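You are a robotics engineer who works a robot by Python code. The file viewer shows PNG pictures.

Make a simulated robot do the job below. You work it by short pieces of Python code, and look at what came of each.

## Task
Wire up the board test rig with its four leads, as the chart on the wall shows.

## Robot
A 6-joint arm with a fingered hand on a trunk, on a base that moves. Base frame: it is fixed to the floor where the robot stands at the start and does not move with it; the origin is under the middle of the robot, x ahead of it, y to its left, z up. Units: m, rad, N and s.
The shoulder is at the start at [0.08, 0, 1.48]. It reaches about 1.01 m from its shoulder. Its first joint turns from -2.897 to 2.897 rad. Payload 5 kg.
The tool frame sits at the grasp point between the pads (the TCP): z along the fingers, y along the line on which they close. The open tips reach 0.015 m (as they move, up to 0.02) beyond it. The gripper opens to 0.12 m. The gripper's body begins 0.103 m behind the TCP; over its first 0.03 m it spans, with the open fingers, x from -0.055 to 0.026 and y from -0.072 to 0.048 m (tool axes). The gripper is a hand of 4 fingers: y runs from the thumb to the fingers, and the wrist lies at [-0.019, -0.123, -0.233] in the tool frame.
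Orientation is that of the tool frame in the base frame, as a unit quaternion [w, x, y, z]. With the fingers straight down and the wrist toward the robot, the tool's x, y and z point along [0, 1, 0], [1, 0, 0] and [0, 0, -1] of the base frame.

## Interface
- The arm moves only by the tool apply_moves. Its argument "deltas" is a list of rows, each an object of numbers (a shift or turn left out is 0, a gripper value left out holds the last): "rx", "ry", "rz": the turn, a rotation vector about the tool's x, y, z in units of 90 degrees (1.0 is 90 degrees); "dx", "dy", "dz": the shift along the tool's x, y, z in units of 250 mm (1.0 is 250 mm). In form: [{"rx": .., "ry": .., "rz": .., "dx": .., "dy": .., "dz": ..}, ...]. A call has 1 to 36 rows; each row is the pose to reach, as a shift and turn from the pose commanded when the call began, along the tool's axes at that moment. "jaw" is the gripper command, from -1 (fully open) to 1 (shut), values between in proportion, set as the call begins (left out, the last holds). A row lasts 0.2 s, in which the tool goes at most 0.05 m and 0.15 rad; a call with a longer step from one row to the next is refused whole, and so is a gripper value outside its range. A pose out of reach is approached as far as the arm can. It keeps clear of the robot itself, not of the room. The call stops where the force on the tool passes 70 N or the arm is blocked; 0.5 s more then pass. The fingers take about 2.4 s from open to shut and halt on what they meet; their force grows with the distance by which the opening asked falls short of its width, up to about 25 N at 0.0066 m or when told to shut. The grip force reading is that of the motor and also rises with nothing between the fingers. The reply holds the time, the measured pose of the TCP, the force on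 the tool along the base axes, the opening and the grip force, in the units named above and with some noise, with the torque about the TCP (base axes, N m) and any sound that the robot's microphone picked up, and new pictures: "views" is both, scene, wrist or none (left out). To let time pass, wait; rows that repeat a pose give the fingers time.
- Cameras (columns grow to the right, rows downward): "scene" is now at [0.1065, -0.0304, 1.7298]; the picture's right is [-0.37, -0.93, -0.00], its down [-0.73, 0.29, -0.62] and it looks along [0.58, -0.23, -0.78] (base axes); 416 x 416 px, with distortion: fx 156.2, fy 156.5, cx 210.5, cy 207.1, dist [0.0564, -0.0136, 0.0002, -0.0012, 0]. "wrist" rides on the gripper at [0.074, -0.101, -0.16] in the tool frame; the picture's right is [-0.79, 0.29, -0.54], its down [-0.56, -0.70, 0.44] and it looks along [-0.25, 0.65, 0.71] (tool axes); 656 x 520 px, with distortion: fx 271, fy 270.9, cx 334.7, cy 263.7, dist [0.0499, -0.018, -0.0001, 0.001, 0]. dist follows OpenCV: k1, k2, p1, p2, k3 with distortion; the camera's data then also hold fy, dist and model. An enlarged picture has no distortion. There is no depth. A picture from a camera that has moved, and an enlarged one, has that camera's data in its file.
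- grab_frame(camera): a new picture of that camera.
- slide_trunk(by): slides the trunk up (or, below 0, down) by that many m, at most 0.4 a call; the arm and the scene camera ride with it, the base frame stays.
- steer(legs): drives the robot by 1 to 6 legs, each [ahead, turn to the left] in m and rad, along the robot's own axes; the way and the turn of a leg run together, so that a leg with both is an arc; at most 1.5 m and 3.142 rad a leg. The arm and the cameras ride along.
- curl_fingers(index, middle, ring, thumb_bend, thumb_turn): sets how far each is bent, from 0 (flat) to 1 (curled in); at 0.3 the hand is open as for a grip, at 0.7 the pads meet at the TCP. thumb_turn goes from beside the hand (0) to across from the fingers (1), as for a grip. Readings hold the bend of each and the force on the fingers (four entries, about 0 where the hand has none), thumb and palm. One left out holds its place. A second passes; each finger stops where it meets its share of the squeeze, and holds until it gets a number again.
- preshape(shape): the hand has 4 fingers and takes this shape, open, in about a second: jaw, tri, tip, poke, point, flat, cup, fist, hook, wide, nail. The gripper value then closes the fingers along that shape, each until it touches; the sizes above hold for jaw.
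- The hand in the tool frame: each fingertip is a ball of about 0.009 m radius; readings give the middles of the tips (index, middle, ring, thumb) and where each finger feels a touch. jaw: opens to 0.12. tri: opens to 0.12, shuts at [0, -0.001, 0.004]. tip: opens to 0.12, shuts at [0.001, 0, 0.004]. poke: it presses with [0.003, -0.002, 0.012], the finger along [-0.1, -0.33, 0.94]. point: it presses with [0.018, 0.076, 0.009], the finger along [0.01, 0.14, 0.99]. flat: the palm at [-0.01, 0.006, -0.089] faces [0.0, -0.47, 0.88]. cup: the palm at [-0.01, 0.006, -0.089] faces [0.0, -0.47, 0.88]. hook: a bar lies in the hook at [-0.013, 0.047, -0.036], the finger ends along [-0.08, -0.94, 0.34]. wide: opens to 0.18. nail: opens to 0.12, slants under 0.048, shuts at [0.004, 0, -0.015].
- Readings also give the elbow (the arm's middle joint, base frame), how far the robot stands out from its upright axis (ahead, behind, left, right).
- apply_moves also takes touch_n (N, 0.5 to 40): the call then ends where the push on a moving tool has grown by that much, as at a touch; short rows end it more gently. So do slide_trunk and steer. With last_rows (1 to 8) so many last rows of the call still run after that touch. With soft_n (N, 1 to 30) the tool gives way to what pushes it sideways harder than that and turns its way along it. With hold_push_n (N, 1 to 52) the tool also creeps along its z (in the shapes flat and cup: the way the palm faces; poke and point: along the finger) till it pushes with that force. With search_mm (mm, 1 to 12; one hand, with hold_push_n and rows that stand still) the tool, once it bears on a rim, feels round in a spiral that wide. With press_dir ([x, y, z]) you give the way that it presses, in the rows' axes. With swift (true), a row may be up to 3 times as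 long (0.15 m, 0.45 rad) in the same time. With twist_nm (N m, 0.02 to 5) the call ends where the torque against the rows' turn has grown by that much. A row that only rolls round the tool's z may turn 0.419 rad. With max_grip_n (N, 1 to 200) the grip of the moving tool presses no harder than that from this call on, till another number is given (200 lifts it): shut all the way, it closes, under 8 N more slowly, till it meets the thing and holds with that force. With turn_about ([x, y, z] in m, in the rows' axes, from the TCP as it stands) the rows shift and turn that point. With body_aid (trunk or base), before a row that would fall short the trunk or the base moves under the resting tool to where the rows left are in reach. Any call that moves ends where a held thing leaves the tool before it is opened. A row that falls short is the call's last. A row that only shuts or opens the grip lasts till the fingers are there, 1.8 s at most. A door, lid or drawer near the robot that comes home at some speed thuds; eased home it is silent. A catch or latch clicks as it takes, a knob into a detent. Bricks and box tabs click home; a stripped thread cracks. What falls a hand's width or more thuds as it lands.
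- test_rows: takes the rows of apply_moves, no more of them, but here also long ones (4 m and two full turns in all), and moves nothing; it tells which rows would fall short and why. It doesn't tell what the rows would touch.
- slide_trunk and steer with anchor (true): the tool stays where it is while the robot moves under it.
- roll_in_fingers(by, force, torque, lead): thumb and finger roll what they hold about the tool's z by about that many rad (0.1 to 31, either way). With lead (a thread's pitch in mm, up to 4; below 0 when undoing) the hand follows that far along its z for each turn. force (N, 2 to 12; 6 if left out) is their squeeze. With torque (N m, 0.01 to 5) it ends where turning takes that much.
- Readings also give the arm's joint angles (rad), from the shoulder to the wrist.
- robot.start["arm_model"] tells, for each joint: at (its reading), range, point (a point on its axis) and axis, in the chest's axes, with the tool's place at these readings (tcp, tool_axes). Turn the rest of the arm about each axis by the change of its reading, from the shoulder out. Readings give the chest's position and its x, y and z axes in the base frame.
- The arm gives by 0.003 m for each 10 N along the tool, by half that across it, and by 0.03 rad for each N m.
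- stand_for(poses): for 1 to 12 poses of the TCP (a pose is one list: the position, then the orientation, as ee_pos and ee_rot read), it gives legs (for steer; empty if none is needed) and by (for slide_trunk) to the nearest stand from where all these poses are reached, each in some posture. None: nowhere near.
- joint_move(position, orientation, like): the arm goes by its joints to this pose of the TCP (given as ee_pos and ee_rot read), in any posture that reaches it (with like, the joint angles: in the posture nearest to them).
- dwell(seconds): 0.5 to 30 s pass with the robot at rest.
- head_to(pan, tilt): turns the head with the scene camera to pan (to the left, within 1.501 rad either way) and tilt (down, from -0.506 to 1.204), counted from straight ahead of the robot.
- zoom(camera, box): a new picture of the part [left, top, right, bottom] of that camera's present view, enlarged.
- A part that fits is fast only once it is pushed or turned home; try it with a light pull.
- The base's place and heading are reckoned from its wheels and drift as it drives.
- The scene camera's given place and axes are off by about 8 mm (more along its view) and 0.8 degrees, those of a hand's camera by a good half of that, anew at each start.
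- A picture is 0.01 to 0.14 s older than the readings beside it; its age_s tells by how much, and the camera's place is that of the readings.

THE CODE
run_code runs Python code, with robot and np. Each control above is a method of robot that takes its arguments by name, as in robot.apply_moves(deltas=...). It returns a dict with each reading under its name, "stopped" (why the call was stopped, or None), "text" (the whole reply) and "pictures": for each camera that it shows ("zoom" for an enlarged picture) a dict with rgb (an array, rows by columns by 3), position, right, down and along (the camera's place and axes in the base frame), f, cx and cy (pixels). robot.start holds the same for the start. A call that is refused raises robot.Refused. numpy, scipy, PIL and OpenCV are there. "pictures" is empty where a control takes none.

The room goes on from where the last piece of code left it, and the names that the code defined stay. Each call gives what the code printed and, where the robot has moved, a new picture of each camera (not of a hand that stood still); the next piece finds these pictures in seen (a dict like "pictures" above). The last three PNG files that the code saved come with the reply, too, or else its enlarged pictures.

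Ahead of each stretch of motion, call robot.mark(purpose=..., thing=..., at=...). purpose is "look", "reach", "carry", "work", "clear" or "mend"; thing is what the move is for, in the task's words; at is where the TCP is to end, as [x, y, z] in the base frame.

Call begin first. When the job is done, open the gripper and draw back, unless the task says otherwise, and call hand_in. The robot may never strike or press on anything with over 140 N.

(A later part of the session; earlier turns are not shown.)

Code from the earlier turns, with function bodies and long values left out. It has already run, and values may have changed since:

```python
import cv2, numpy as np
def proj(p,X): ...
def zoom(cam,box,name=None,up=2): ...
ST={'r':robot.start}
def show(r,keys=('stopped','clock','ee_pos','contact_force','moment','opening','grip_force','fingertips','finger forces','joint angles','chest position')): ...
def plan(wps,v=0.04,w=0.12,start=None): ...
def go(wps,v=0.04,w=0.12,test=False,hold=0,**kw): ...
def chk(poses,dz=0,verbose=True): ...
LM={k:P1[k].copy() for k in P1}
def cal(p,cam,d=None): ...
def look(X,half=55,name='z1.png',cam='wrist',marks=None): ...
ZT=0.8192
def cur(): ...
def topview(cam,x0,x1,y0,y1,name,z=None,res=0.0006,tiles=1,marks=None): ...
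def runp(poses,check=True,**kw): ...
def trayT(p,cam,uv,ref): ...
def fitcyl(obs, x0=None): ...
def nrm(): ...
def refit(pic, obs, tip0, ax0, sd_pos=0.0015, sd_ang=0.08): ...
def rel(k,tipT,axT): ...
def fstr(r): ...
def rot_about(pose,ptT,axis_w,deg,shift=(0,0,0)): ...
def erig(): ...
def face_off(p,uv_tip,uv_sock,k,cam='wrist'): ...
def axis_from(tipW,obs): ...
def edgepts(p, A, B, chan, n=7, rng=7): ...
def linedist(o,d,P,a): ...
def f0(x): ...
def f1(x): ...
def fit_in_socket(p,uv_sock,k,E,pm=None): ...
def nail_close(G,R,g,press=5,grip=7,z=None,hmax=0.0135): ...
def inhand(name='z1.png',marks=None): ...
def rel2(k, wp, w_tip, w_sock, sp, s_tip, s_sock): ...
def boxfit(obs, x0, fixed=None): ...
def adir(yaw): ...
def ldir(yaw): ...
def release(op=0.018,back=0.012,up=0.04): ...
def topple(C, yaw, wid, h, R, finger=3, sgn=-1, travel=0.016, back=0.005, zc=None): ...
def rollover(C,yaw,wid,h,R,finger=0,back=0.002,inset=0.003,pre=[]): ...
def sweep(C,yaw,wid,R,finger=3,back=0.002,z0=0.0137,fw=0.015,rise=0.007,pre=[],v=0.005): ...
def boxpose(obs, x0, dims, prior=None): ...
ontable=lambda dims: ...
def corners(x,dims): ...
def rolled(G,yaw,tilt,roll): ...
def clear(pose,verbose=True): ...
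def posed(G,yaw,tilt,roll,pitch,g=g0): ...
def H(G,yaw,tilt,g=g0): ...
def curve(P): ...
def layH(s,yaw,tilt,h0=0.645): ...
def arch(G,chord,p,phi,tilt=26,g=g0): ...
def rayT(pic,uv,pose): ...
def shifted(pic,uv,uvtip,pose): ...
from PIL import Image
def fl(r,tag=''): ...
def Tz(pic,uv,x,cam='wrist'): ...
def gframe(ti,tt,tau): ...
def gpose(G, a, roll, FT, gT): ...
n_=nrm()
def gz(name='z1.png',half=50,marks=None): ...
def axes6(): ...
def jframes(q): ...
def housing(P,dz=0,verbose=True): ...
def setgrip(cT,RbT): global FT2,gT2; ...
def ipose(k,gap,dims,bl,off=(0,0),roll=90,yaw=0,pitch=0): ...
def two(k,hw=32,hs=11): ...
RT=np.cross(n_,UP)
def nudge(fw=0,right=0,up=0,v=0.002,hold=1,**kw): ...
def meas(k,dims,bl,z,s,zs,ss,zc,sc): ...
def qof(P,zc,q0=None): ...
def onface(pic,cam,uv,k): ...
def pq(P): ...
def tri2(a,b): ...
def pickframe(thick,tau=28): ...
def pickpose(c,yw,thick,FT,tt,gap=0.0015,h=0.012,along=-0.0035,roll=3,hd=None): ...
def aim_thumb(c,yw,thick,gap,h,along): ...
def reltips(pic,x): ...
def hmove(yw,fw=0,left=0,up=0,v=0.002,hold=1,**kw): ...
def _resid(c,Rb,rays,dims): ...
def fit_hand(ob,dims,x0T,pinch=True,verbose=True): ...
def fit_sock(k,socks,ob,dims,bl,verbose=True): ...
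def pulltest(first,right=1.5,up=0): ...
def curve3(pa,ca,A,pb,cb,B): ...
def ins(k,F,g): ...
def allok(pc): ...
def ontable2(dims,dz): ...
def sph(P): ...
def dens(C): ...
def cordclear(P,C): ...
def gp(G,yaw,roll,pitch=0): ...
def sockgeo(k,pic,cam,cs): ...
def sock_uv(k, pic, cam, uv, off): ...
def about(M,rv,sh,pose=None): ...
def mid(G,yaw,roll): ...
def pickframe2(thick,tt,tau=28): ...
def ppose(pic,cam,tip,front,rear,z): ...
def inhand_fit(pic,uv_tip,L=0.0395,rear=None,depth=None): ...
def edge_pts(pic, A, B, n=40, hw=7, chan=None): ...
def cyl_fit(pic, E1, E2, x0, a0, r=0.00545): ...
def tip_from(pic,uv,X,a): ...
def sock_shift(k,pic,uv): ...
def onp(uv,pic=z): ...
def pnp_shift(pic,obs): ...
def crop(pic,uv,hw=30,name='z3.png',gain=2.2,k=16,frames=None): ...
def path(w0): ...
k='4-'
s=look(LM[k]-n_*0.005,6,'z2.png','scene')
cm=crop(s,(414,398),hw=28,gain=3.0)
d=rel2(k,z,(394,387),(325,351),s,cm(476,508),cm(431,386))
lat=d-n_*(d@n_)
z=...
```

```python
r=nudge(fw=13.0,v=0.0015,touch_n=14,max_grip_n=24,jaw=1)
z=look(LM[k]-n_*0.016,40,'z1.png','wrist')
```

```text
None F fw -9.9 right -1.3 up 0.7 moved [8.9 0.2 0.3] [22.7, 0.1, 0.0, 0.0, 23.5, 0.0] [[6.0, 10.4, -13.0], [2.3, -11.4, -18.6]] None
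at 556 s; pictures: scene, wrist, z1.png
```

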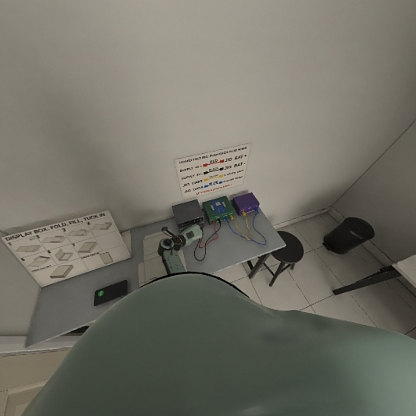

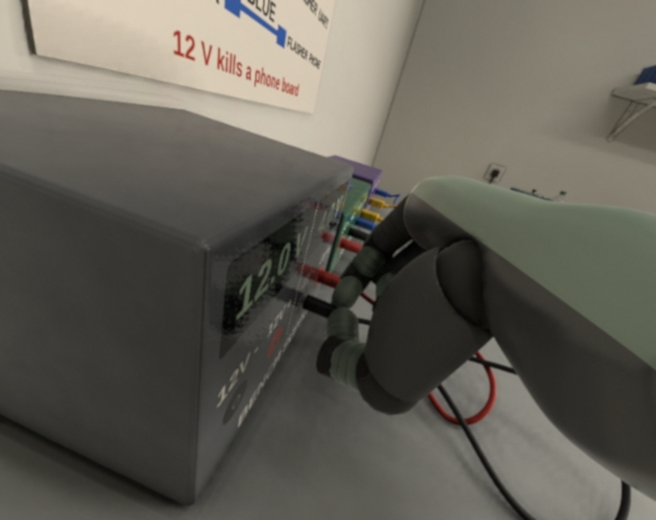

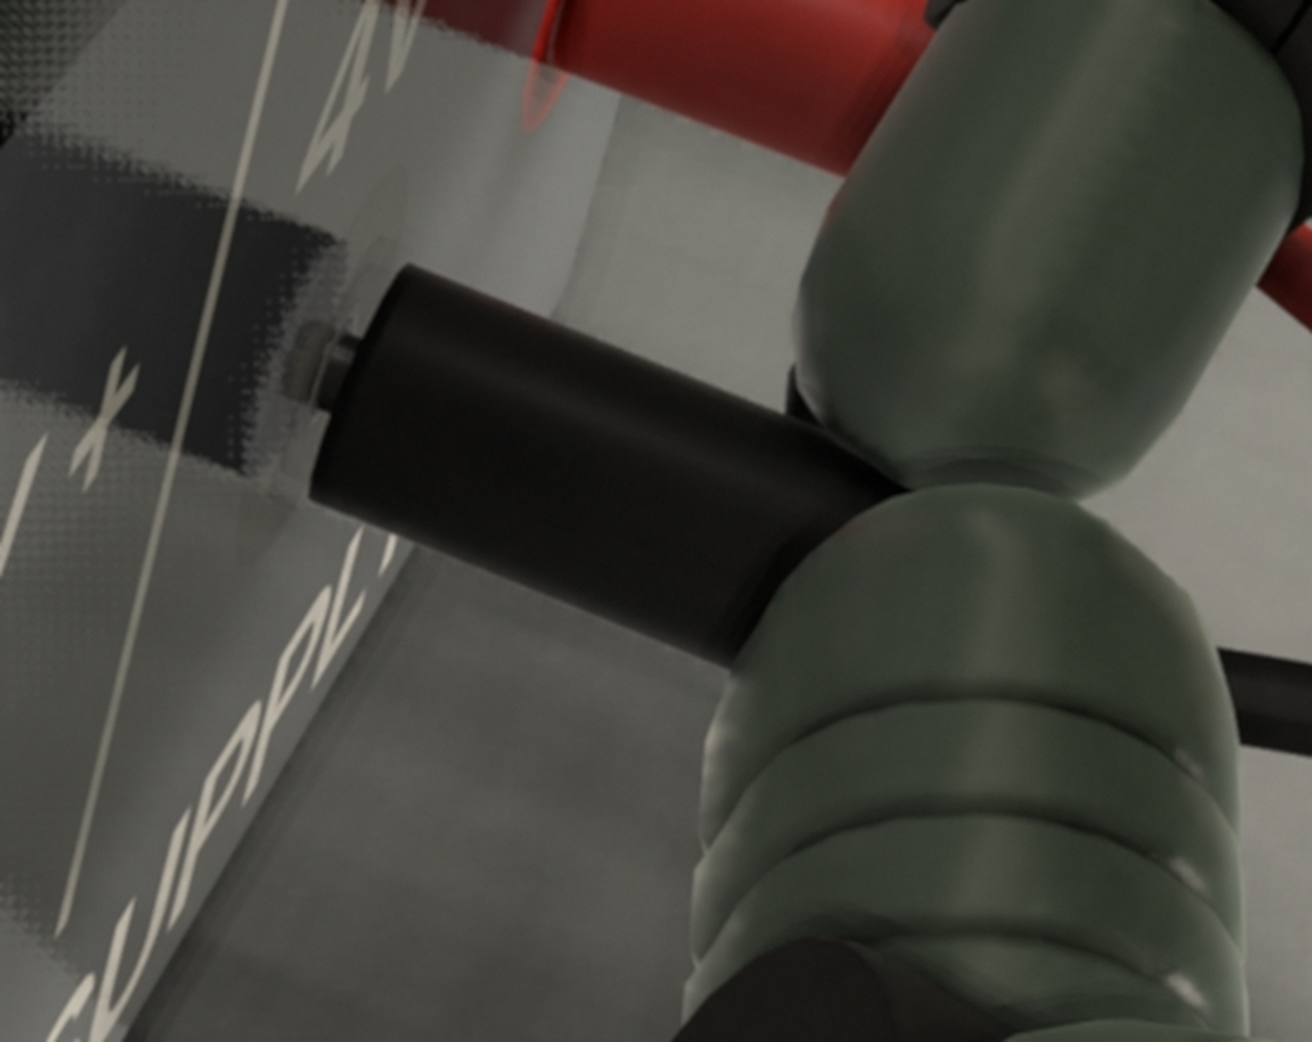

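```python
r=nudge(fw=3.5,v=0.0012,touch_n=8)
z=look(LM[k]-n_*0.016,40,'z1.png','wrist')
```

```text
None F fw -14.9 right -2.3 up 2.5 moved [ 1.8  2.7 -0.8] [22.3, 0.0, 0.1, 0.1, 24.3, 0.1] [[6.0, 10.4, -13.0], [2.3, -11.4, -18.6]] None
at 558 s; pictures: scene, wrist, z1.png
```

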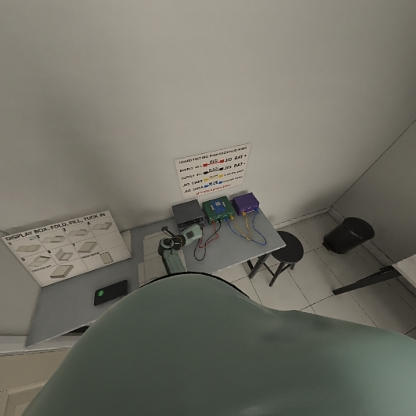

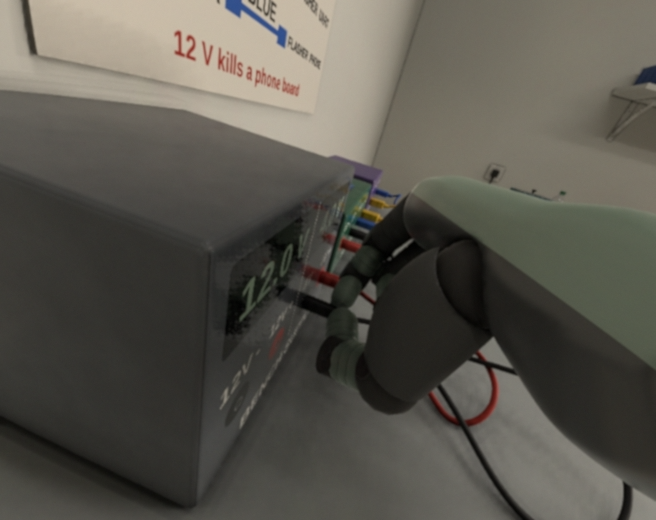

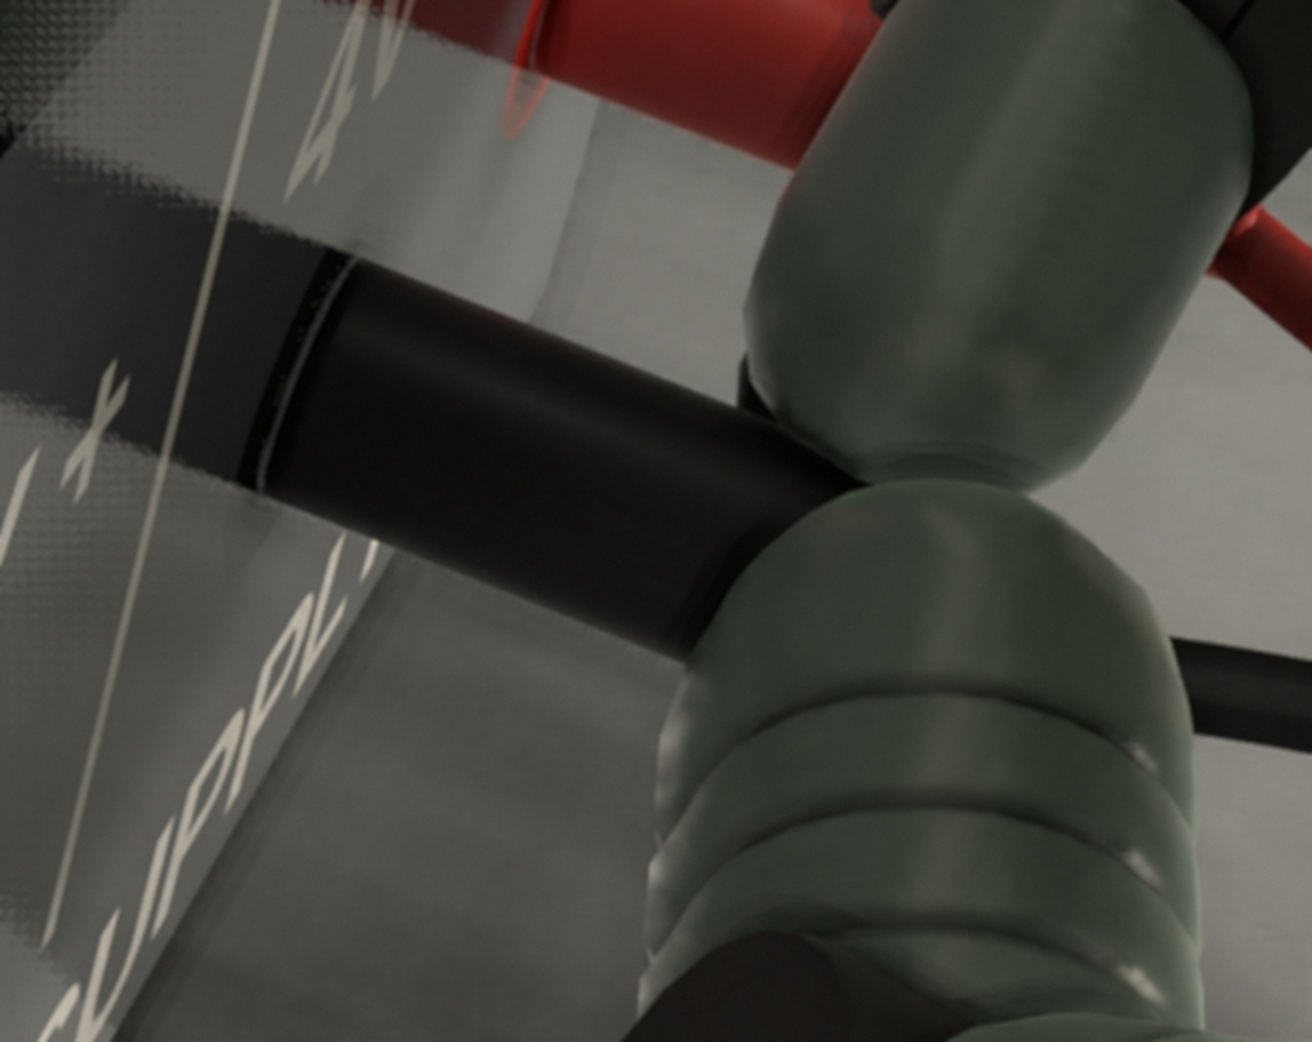

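```python
r=nudge(fw=-9.0,v=0.0015,hold=2)
z=look(LM[k]-n_*0.016,40,'z1.png','wrist')
```

```text
None F fw 1.6 right -0.6 up 2.4 moved [-0.7  1.4 -1.9] [20.9, 0.0, 0.1, 0.1, 21.6, 0.0] [[5.3, 9.1, -12.0], [4.5, -12.2, -16.7]] None
at 560 s; pictures: scene, wrist, z1.png
```

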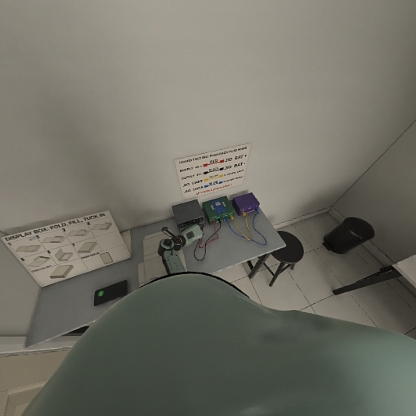

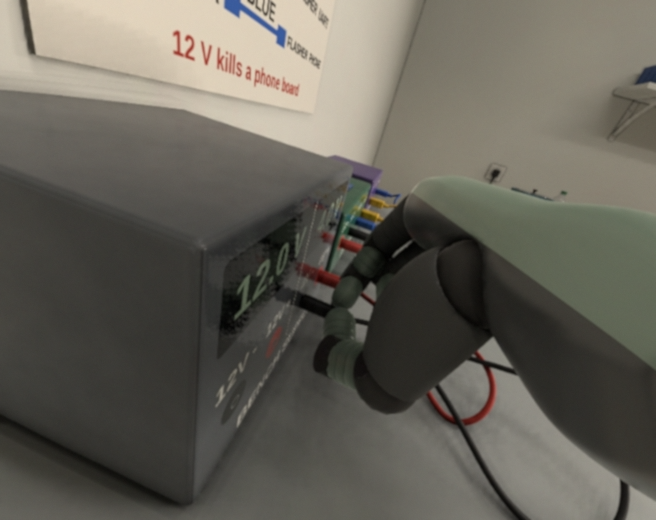

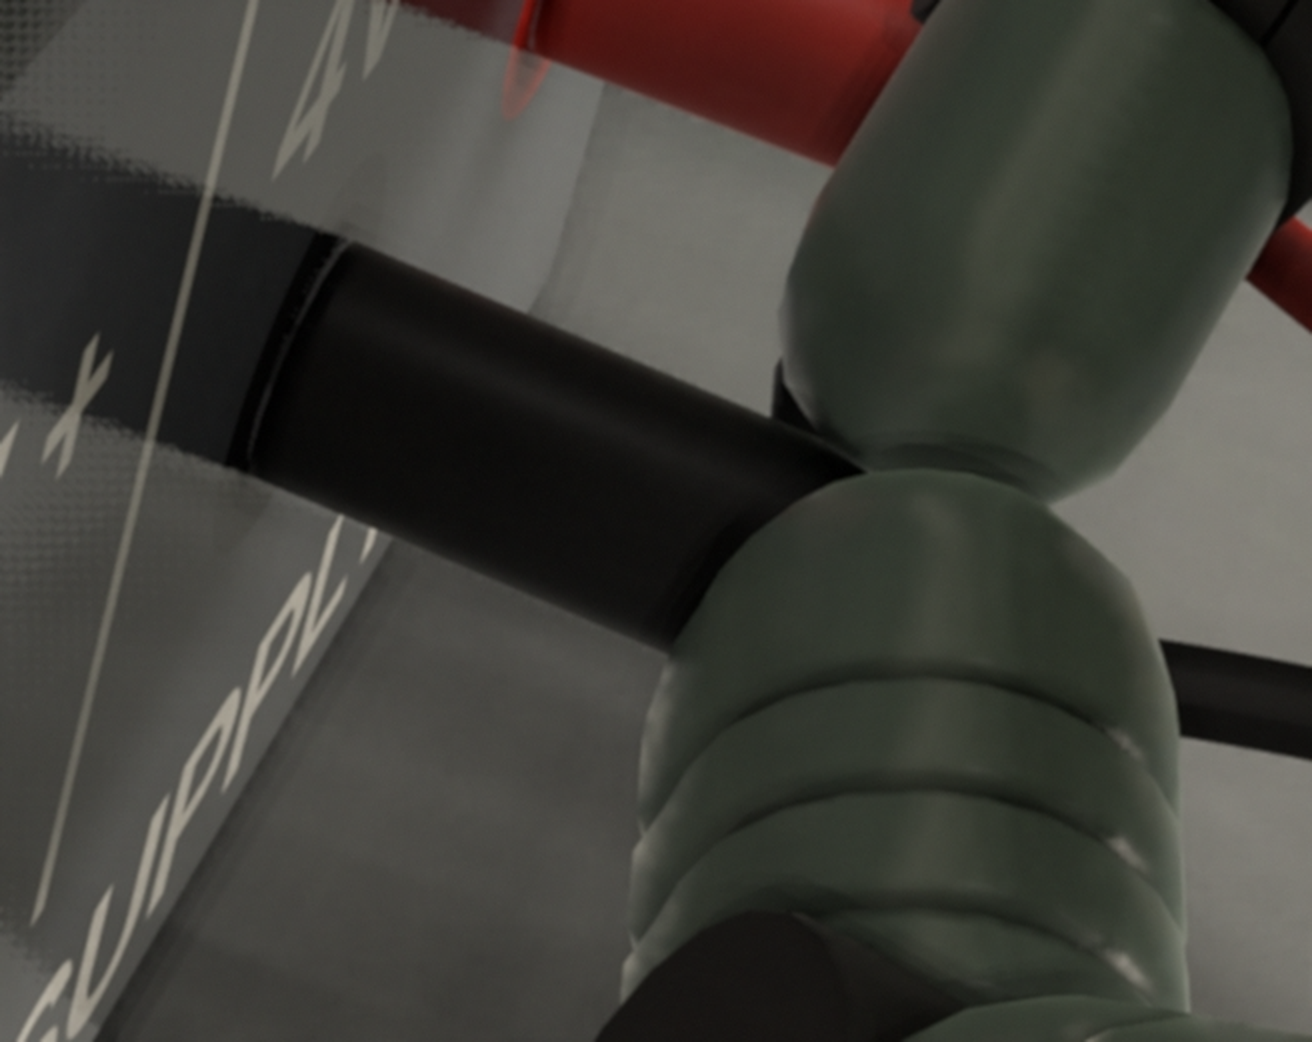

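```python
p,R=cur()
upv=-R[:,2]-n_*(-R[:,2]@n_);upv/=np.linalg.norm(upv);print(upv)
Pe=H([0.735,-0.36,ZT+0.17],5,27)
w0=[(p-n_*0.005+upv*0.016,R),(p-n_*0.014+upv*0.04,R)]
pc=plan(w0+[Pe],0.035,0.10);chk(pc);ok=allok(pc);print([round(clear(P,False)[1]*1e3) for P in pc])
if ok:
    robot.mark(purpose='clear',thing='black lead plug in SUPPLY 4V-',at=Pe[0].tolist())
    release(op=0.014)
    print(ST['r']['finger forces'],ST['r']['contact_force'],ST['r']['opening'])
    p,R=cur();w0=[(p-n_*0.005+upv*0.016,R),(p-n_*0.014+upv*0.04,R)]
    pc=plan(w0+[Pe],0.035,0.10)
    n0=next(i for i,P in enumerate(pc) if P[0][2]>p[2]+0.045)+1
    r=runp(pc[:n0]);print(r['finger forces'],r['contact_force'])
    if not r['stopped']:
        r=runp(pc[n0:]+[pc[-1]]*4,jaw=-1);show(r)
    tv=topview('scene',0.50,0.92,-1.05,-0.35,'top.png',res=0.0006,tiles=3)
```

```text
[0.0222 0.3416 0.9396]
n 8 worst 0.0 min [-0.38 -0.09  1.47 -1.09 -1.7   1.74] max [-0.17  0.06  2.11 -0.75 -1.34  1.97] end [-0.38 -0.09  2.11 -0.75 -1.7   1.77]
every row is in reach
[22, 34, 46, 61, 77, 93, 105, 109]
[0.1, 0.1, 0.0, 0.0, 0.0, 0.0] [0.3, 0.5, 0.3] 0.0153
[0.0, 0.1, 0.1, 0.0, 0.0, 0.0] [0.2, 0.0, 0.4]
stopped : None
clock : 564.7
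ee_pos : [0.7382, -0.361, 0.9734]
contact_force : [0.1, 0.7, 0.4]
moment : [0.02, 0.01, -0.02]
opening : 0.1163
grip_force : 0.0
fingertips : [[-0.0004, 0.0663, 0.004], [-0.0126, -0.0046, -0.0562], [-0.0324, -0.0089, -0.0653], [0.0002, -0.0686, 0.0032]]
finger forces : [0.1, 0.0, 0.1, 0.0, 0.1, 0.1]
joint angles : [-0.38, -0.094, 0.0, 2.11, -0.75, -1.702, 1.77]
chest position : [0.2201, -0.3567, 1.4695]
at 565 s; pictures: scene, wrist, top.png
```

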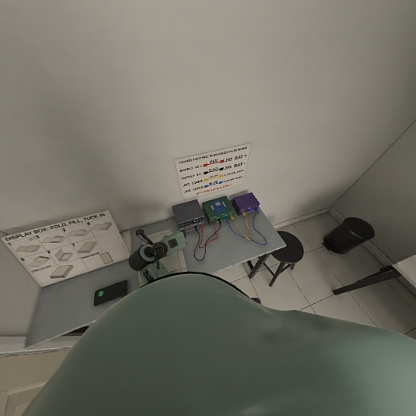

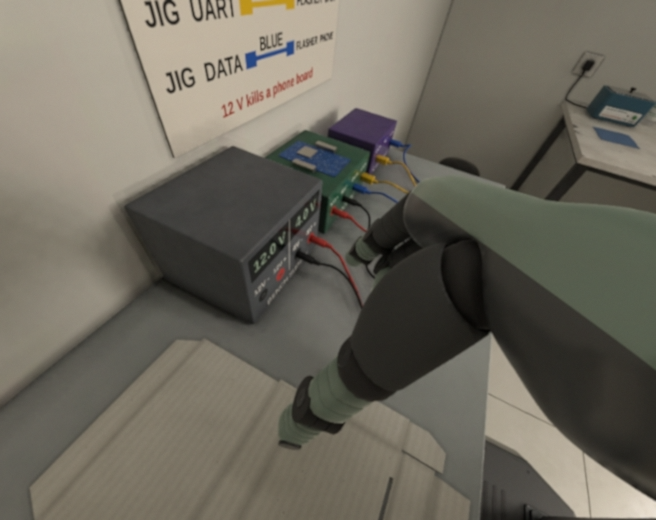

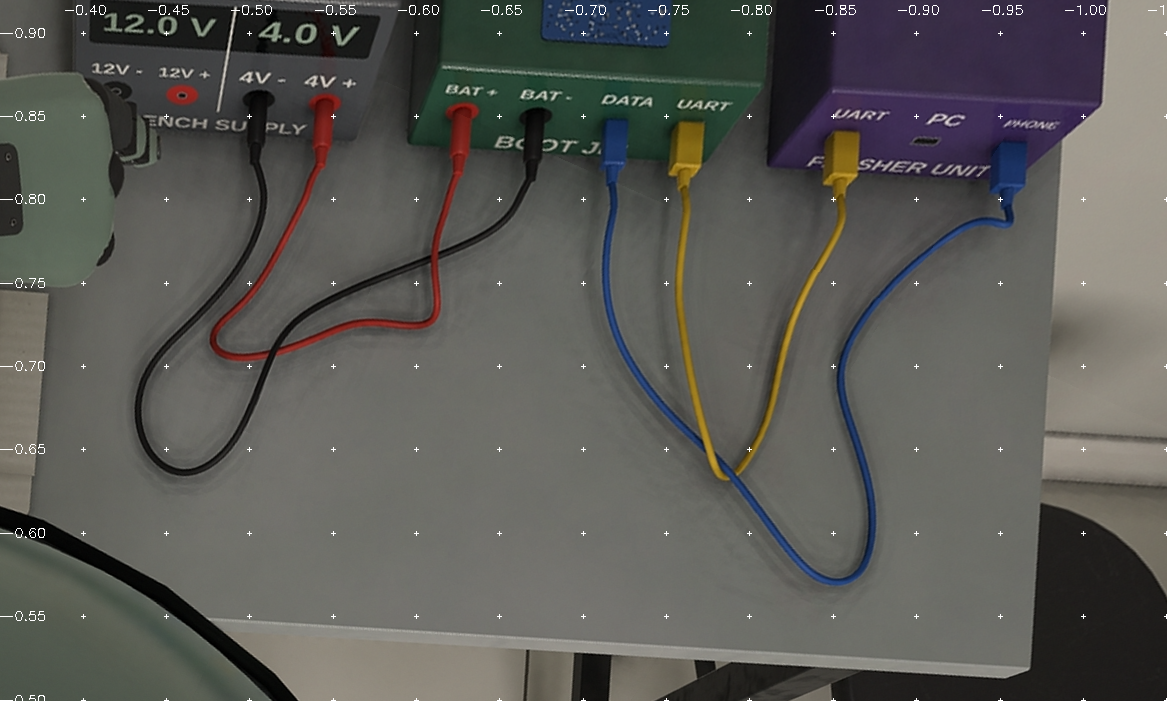

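```python
c=zoom('scene',[170,135,262,227],'z1.png')
ims=[]
for kk in ['4-','4+','B+','B-','DATA','UART','FU','PH']:
    q=look(LM[kk]-n_*0.012,26,'tmp.png','wrist'); im=Image.fromarray(q['rgb']).resize((492,390),Image.LANCZOS); a_=np.clip(np.array(im)*1.4,0,255).astype(np.uint8).copy(); cv2.putText(a_,kk,(8,24),0,0.8,(255,255,255),2); ims.append(a_)
Image.fromarray(np.vstack([np.hstack(ims[:4]),np.hstack(ims[4:])])).save('z2.png')
ims=[]
for kk in [('4-','4+'),('B+','B-'),('DATA','UART'),('FU','PH')]:
    q=look((LM[kk[0]]+LM[kk[1]])/2-n_*0.01,9,'tmp.png','scene'); im=Image.fromarray(q['rgb']).resize((700,700),Image.LANCZOS); ims.append(np.clip(np.array(im)*1.4,0,255).astype(np.uint8))
Image.fromarray(np.vstack([np.hstack(ims[:2]),np.hstack(ims[2:])])).save('z3.png')
import os; os.remove('tmp.png')
```

```text
at 565 s; pictures: z1.png, z2.png, z3.png
```

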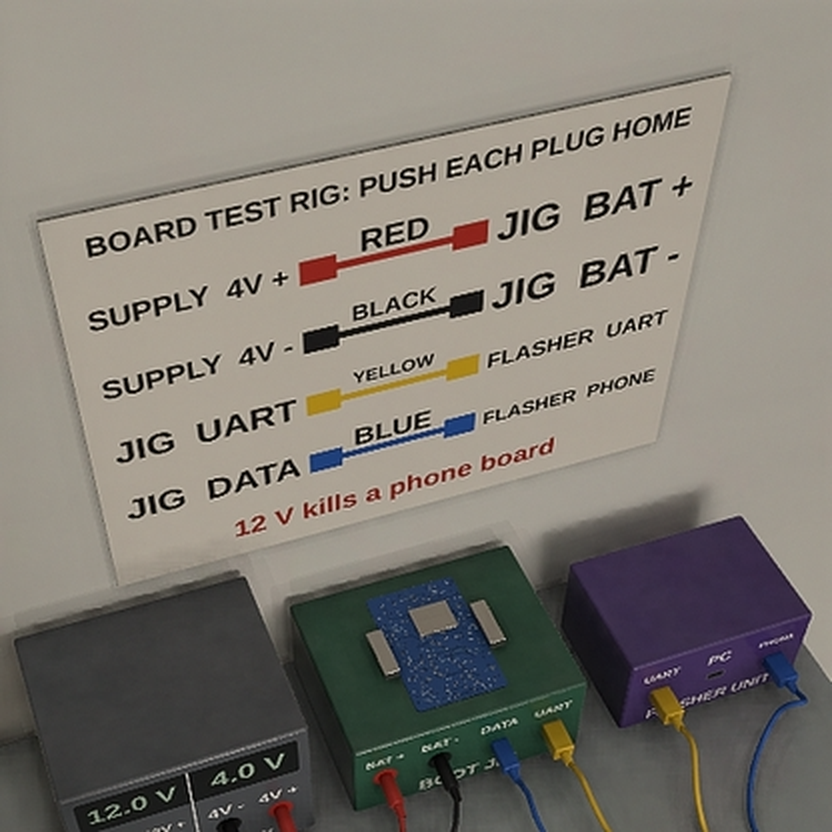

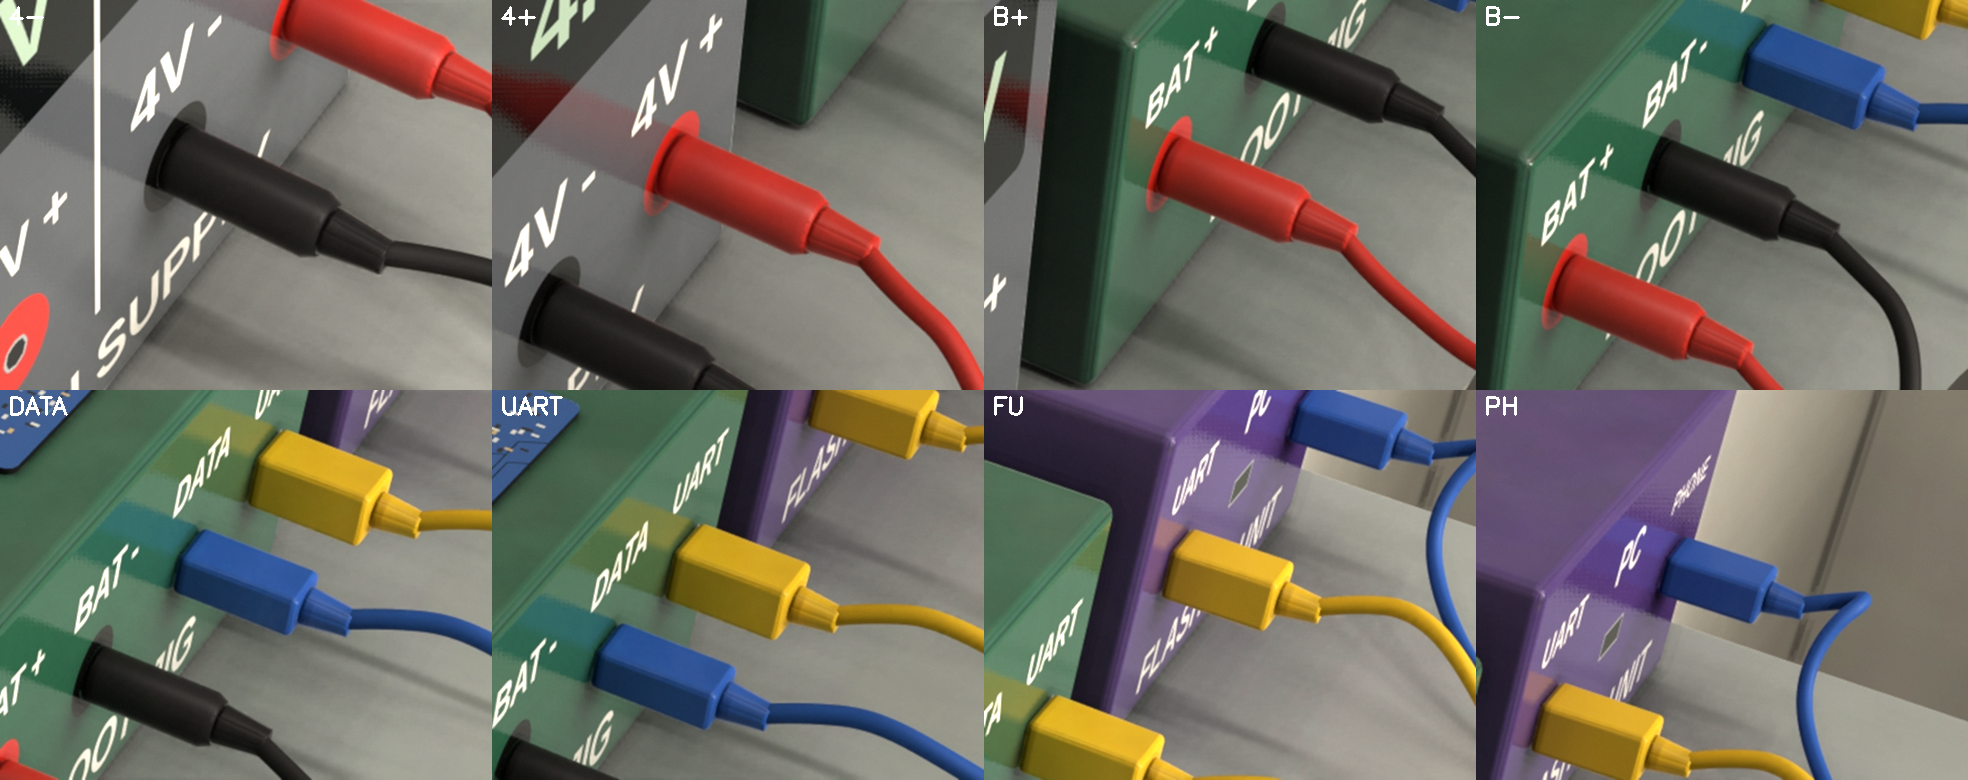

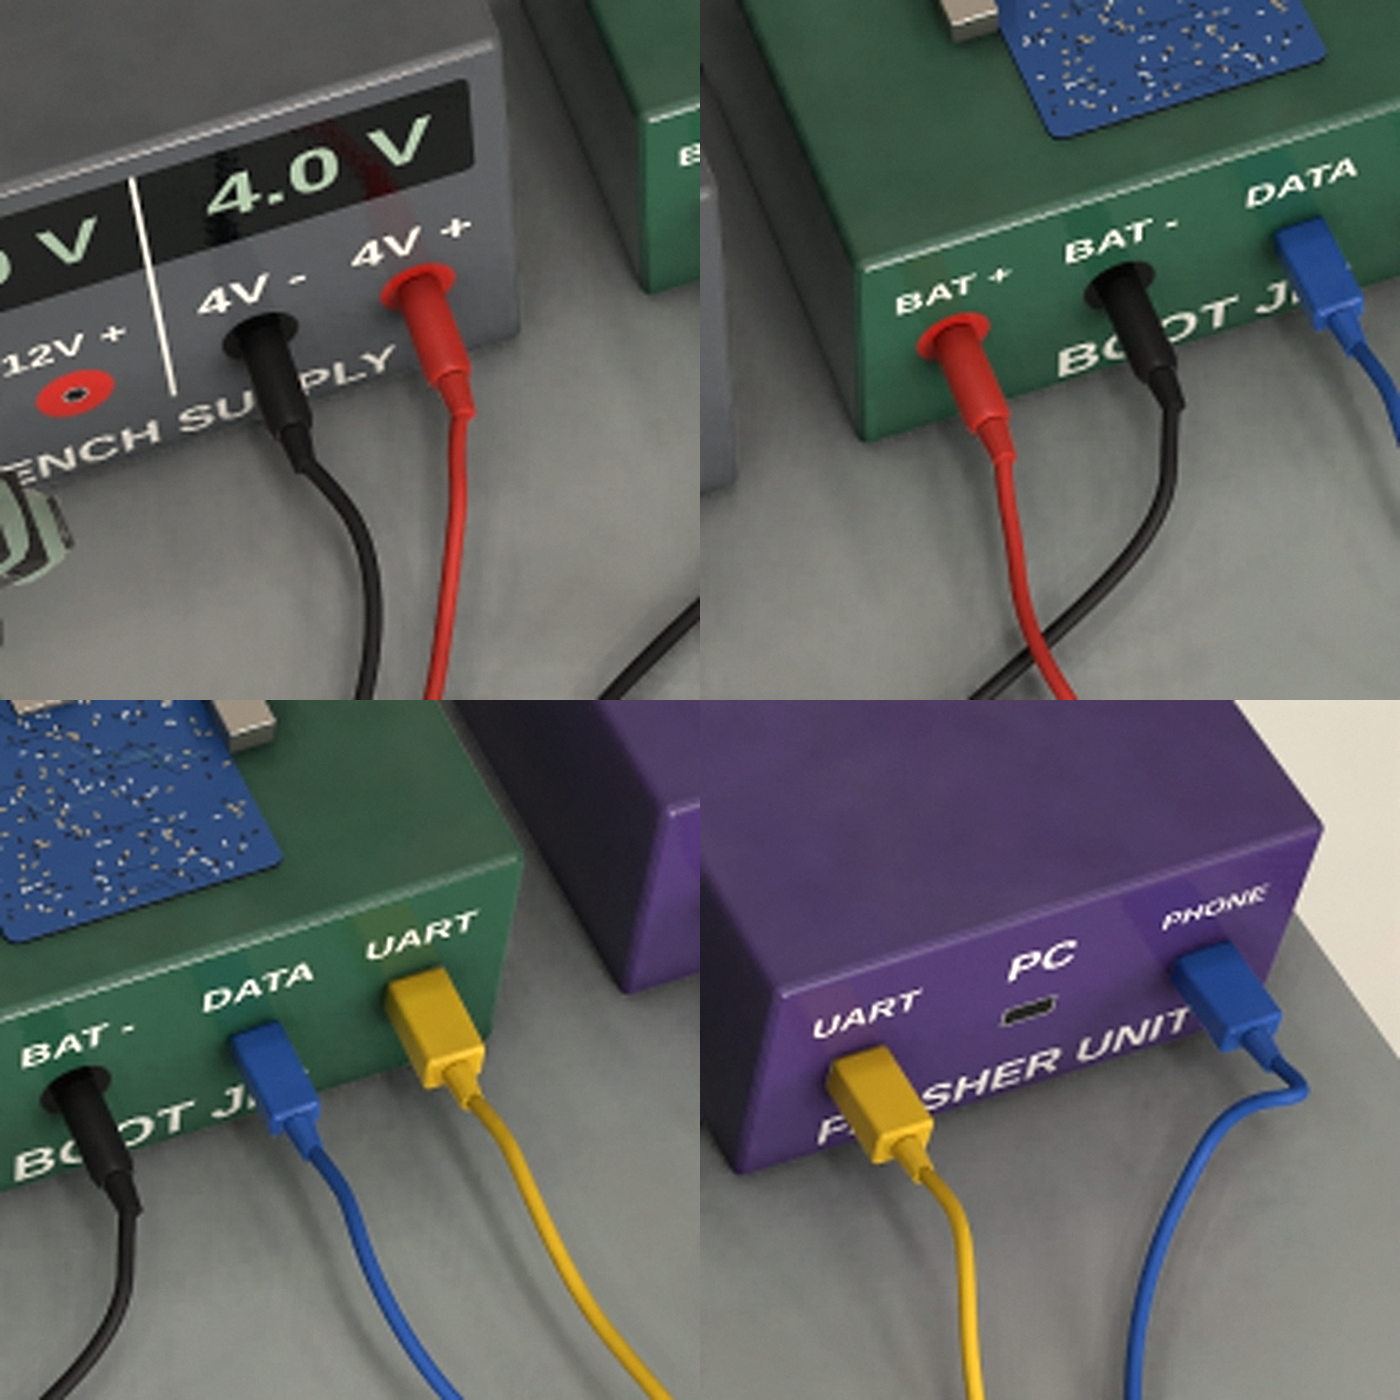

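```python
def rect(pic,cam,x0,x1,y0,y1,res=0.0012):
    xs=np.arange(x1,x0,-res);ys=np.arange(y1,y0,-res);G=np.stack(np.broadcast_arrays(xs[:,None],ys[None,:],ZT),-1)
    px=proj(pic,G.reshape(-1,3)).reshape(*G.shape[:2],2).astype(np.float32)
    out=cv2.remap(pic['rgb'],px[...,0],px[...,1],cv2.INTER_CUBIC)
    for x in np.arange(np.ceil(x0/0.1)*0.1,x1,0.1):
        for y in np.arange(np.ceil(y0/0.1)*0.1,y1,0.1): cv2.drawMarker(out,(int((y1-y)/res),int((x1-x)/res)),(255,255,0),cv2.MARKER_CROSS,7,1)
    return out
s0=robot.start['pictures']['scene'];s1=robot.grab_frame(camera='scene')['pictures']['scene']
try: A=rect(cal(s0,'scene'),'scene',0.5,1.05,-1.05,0.3)
except Exception as e: print(e);A=rect(s0,'scene',0.5,1.05,-1.05,0.3)
B=rect(cal(s1,'scene'),'scene',0.5,1.05,-1.05,0.3)
Image.fromarray(np.clip(np.vstack([A,B])*1.3,0,255).astype(np.uint8)).save('z1.png')
Image.fromarray(s0['rgb']).resize((1040,1040),Image.LANCZOS).save('z2.png')
tv=topview('scene',0.55,1.02,-0.45,0.15,'top.png',res=0.0006,tiles=2)
```

```text
at 565 s; pictures: z1.png, z2.png, top.png
```

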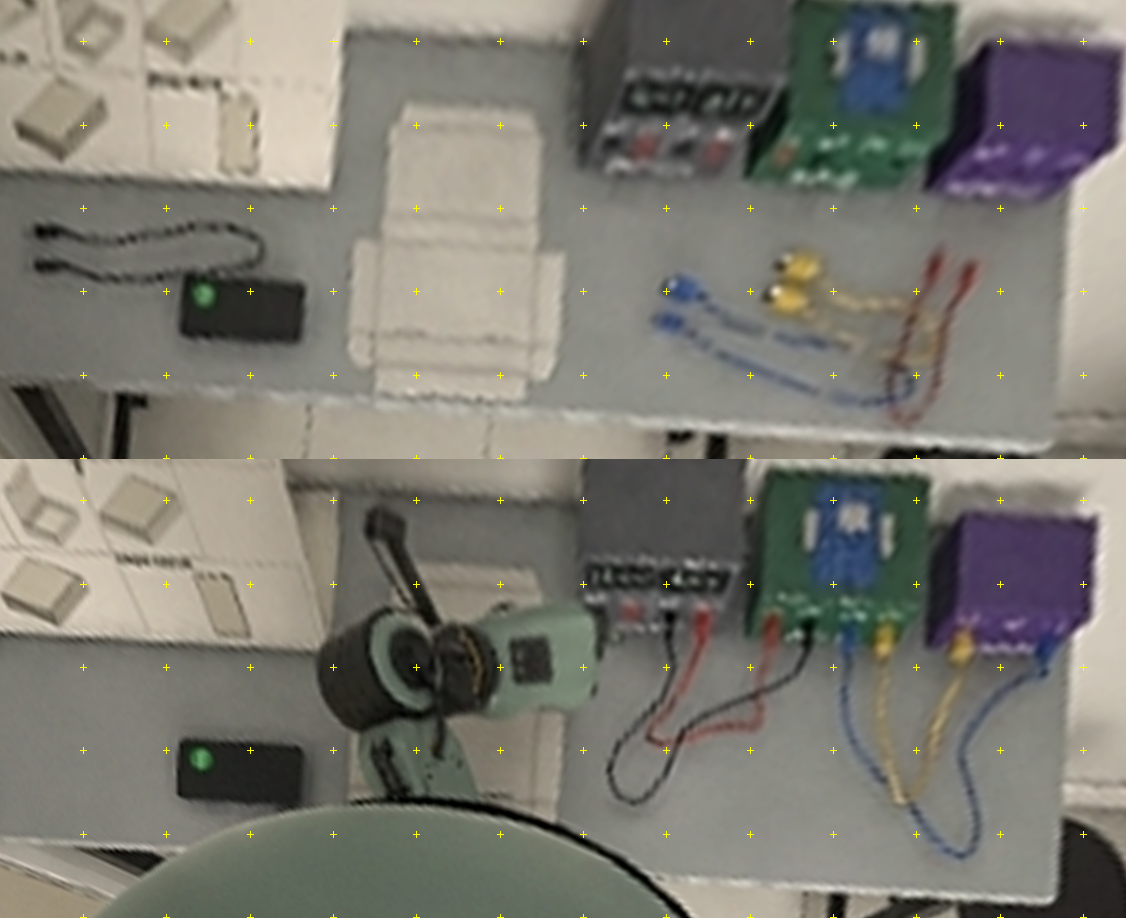

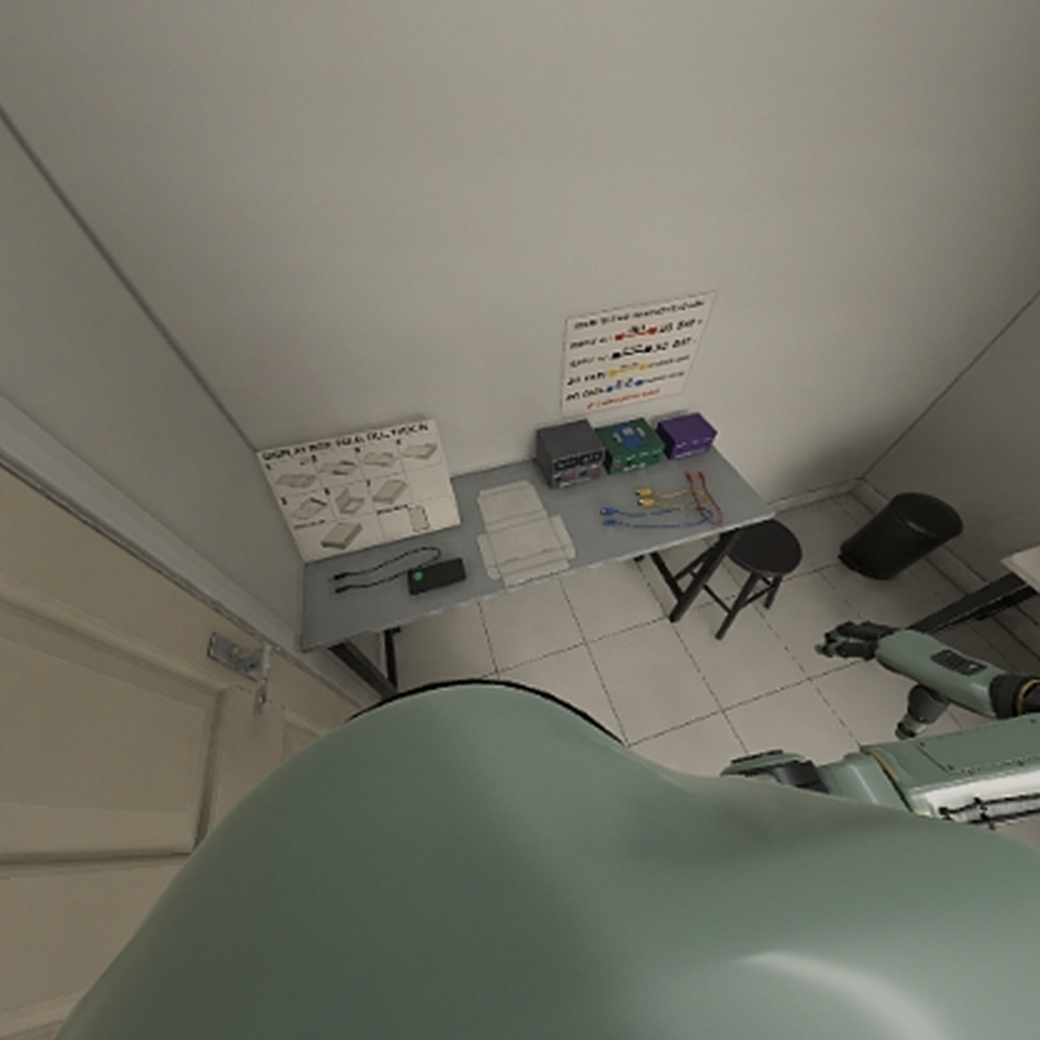

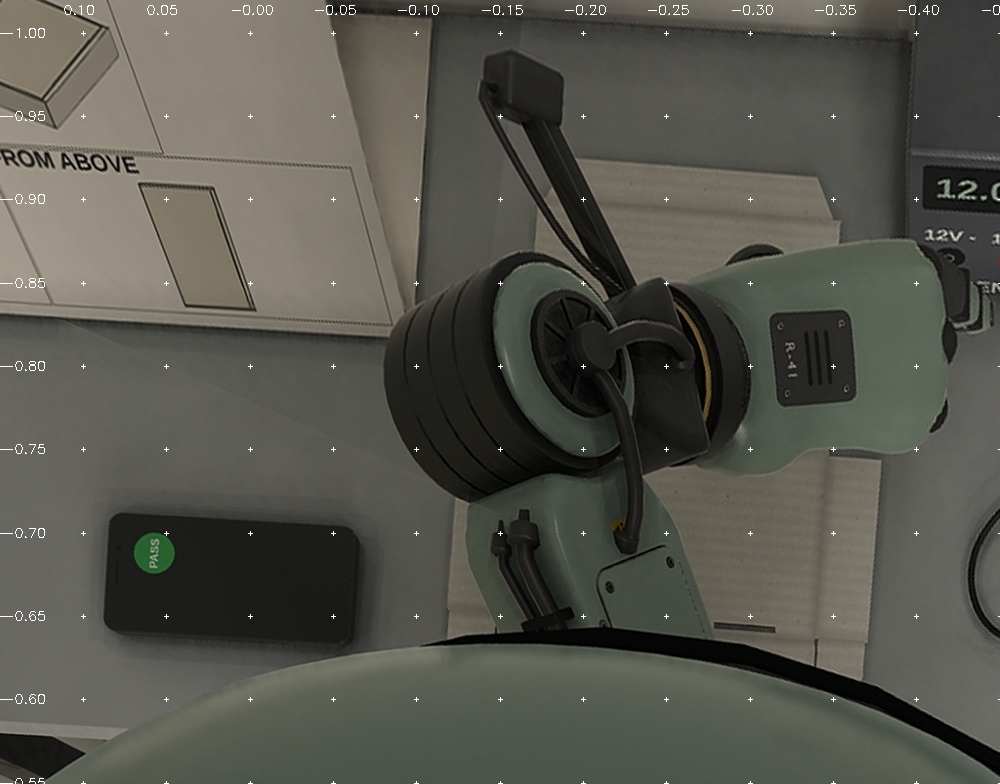

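Request:
hand_in()

```text
Handed in.
```

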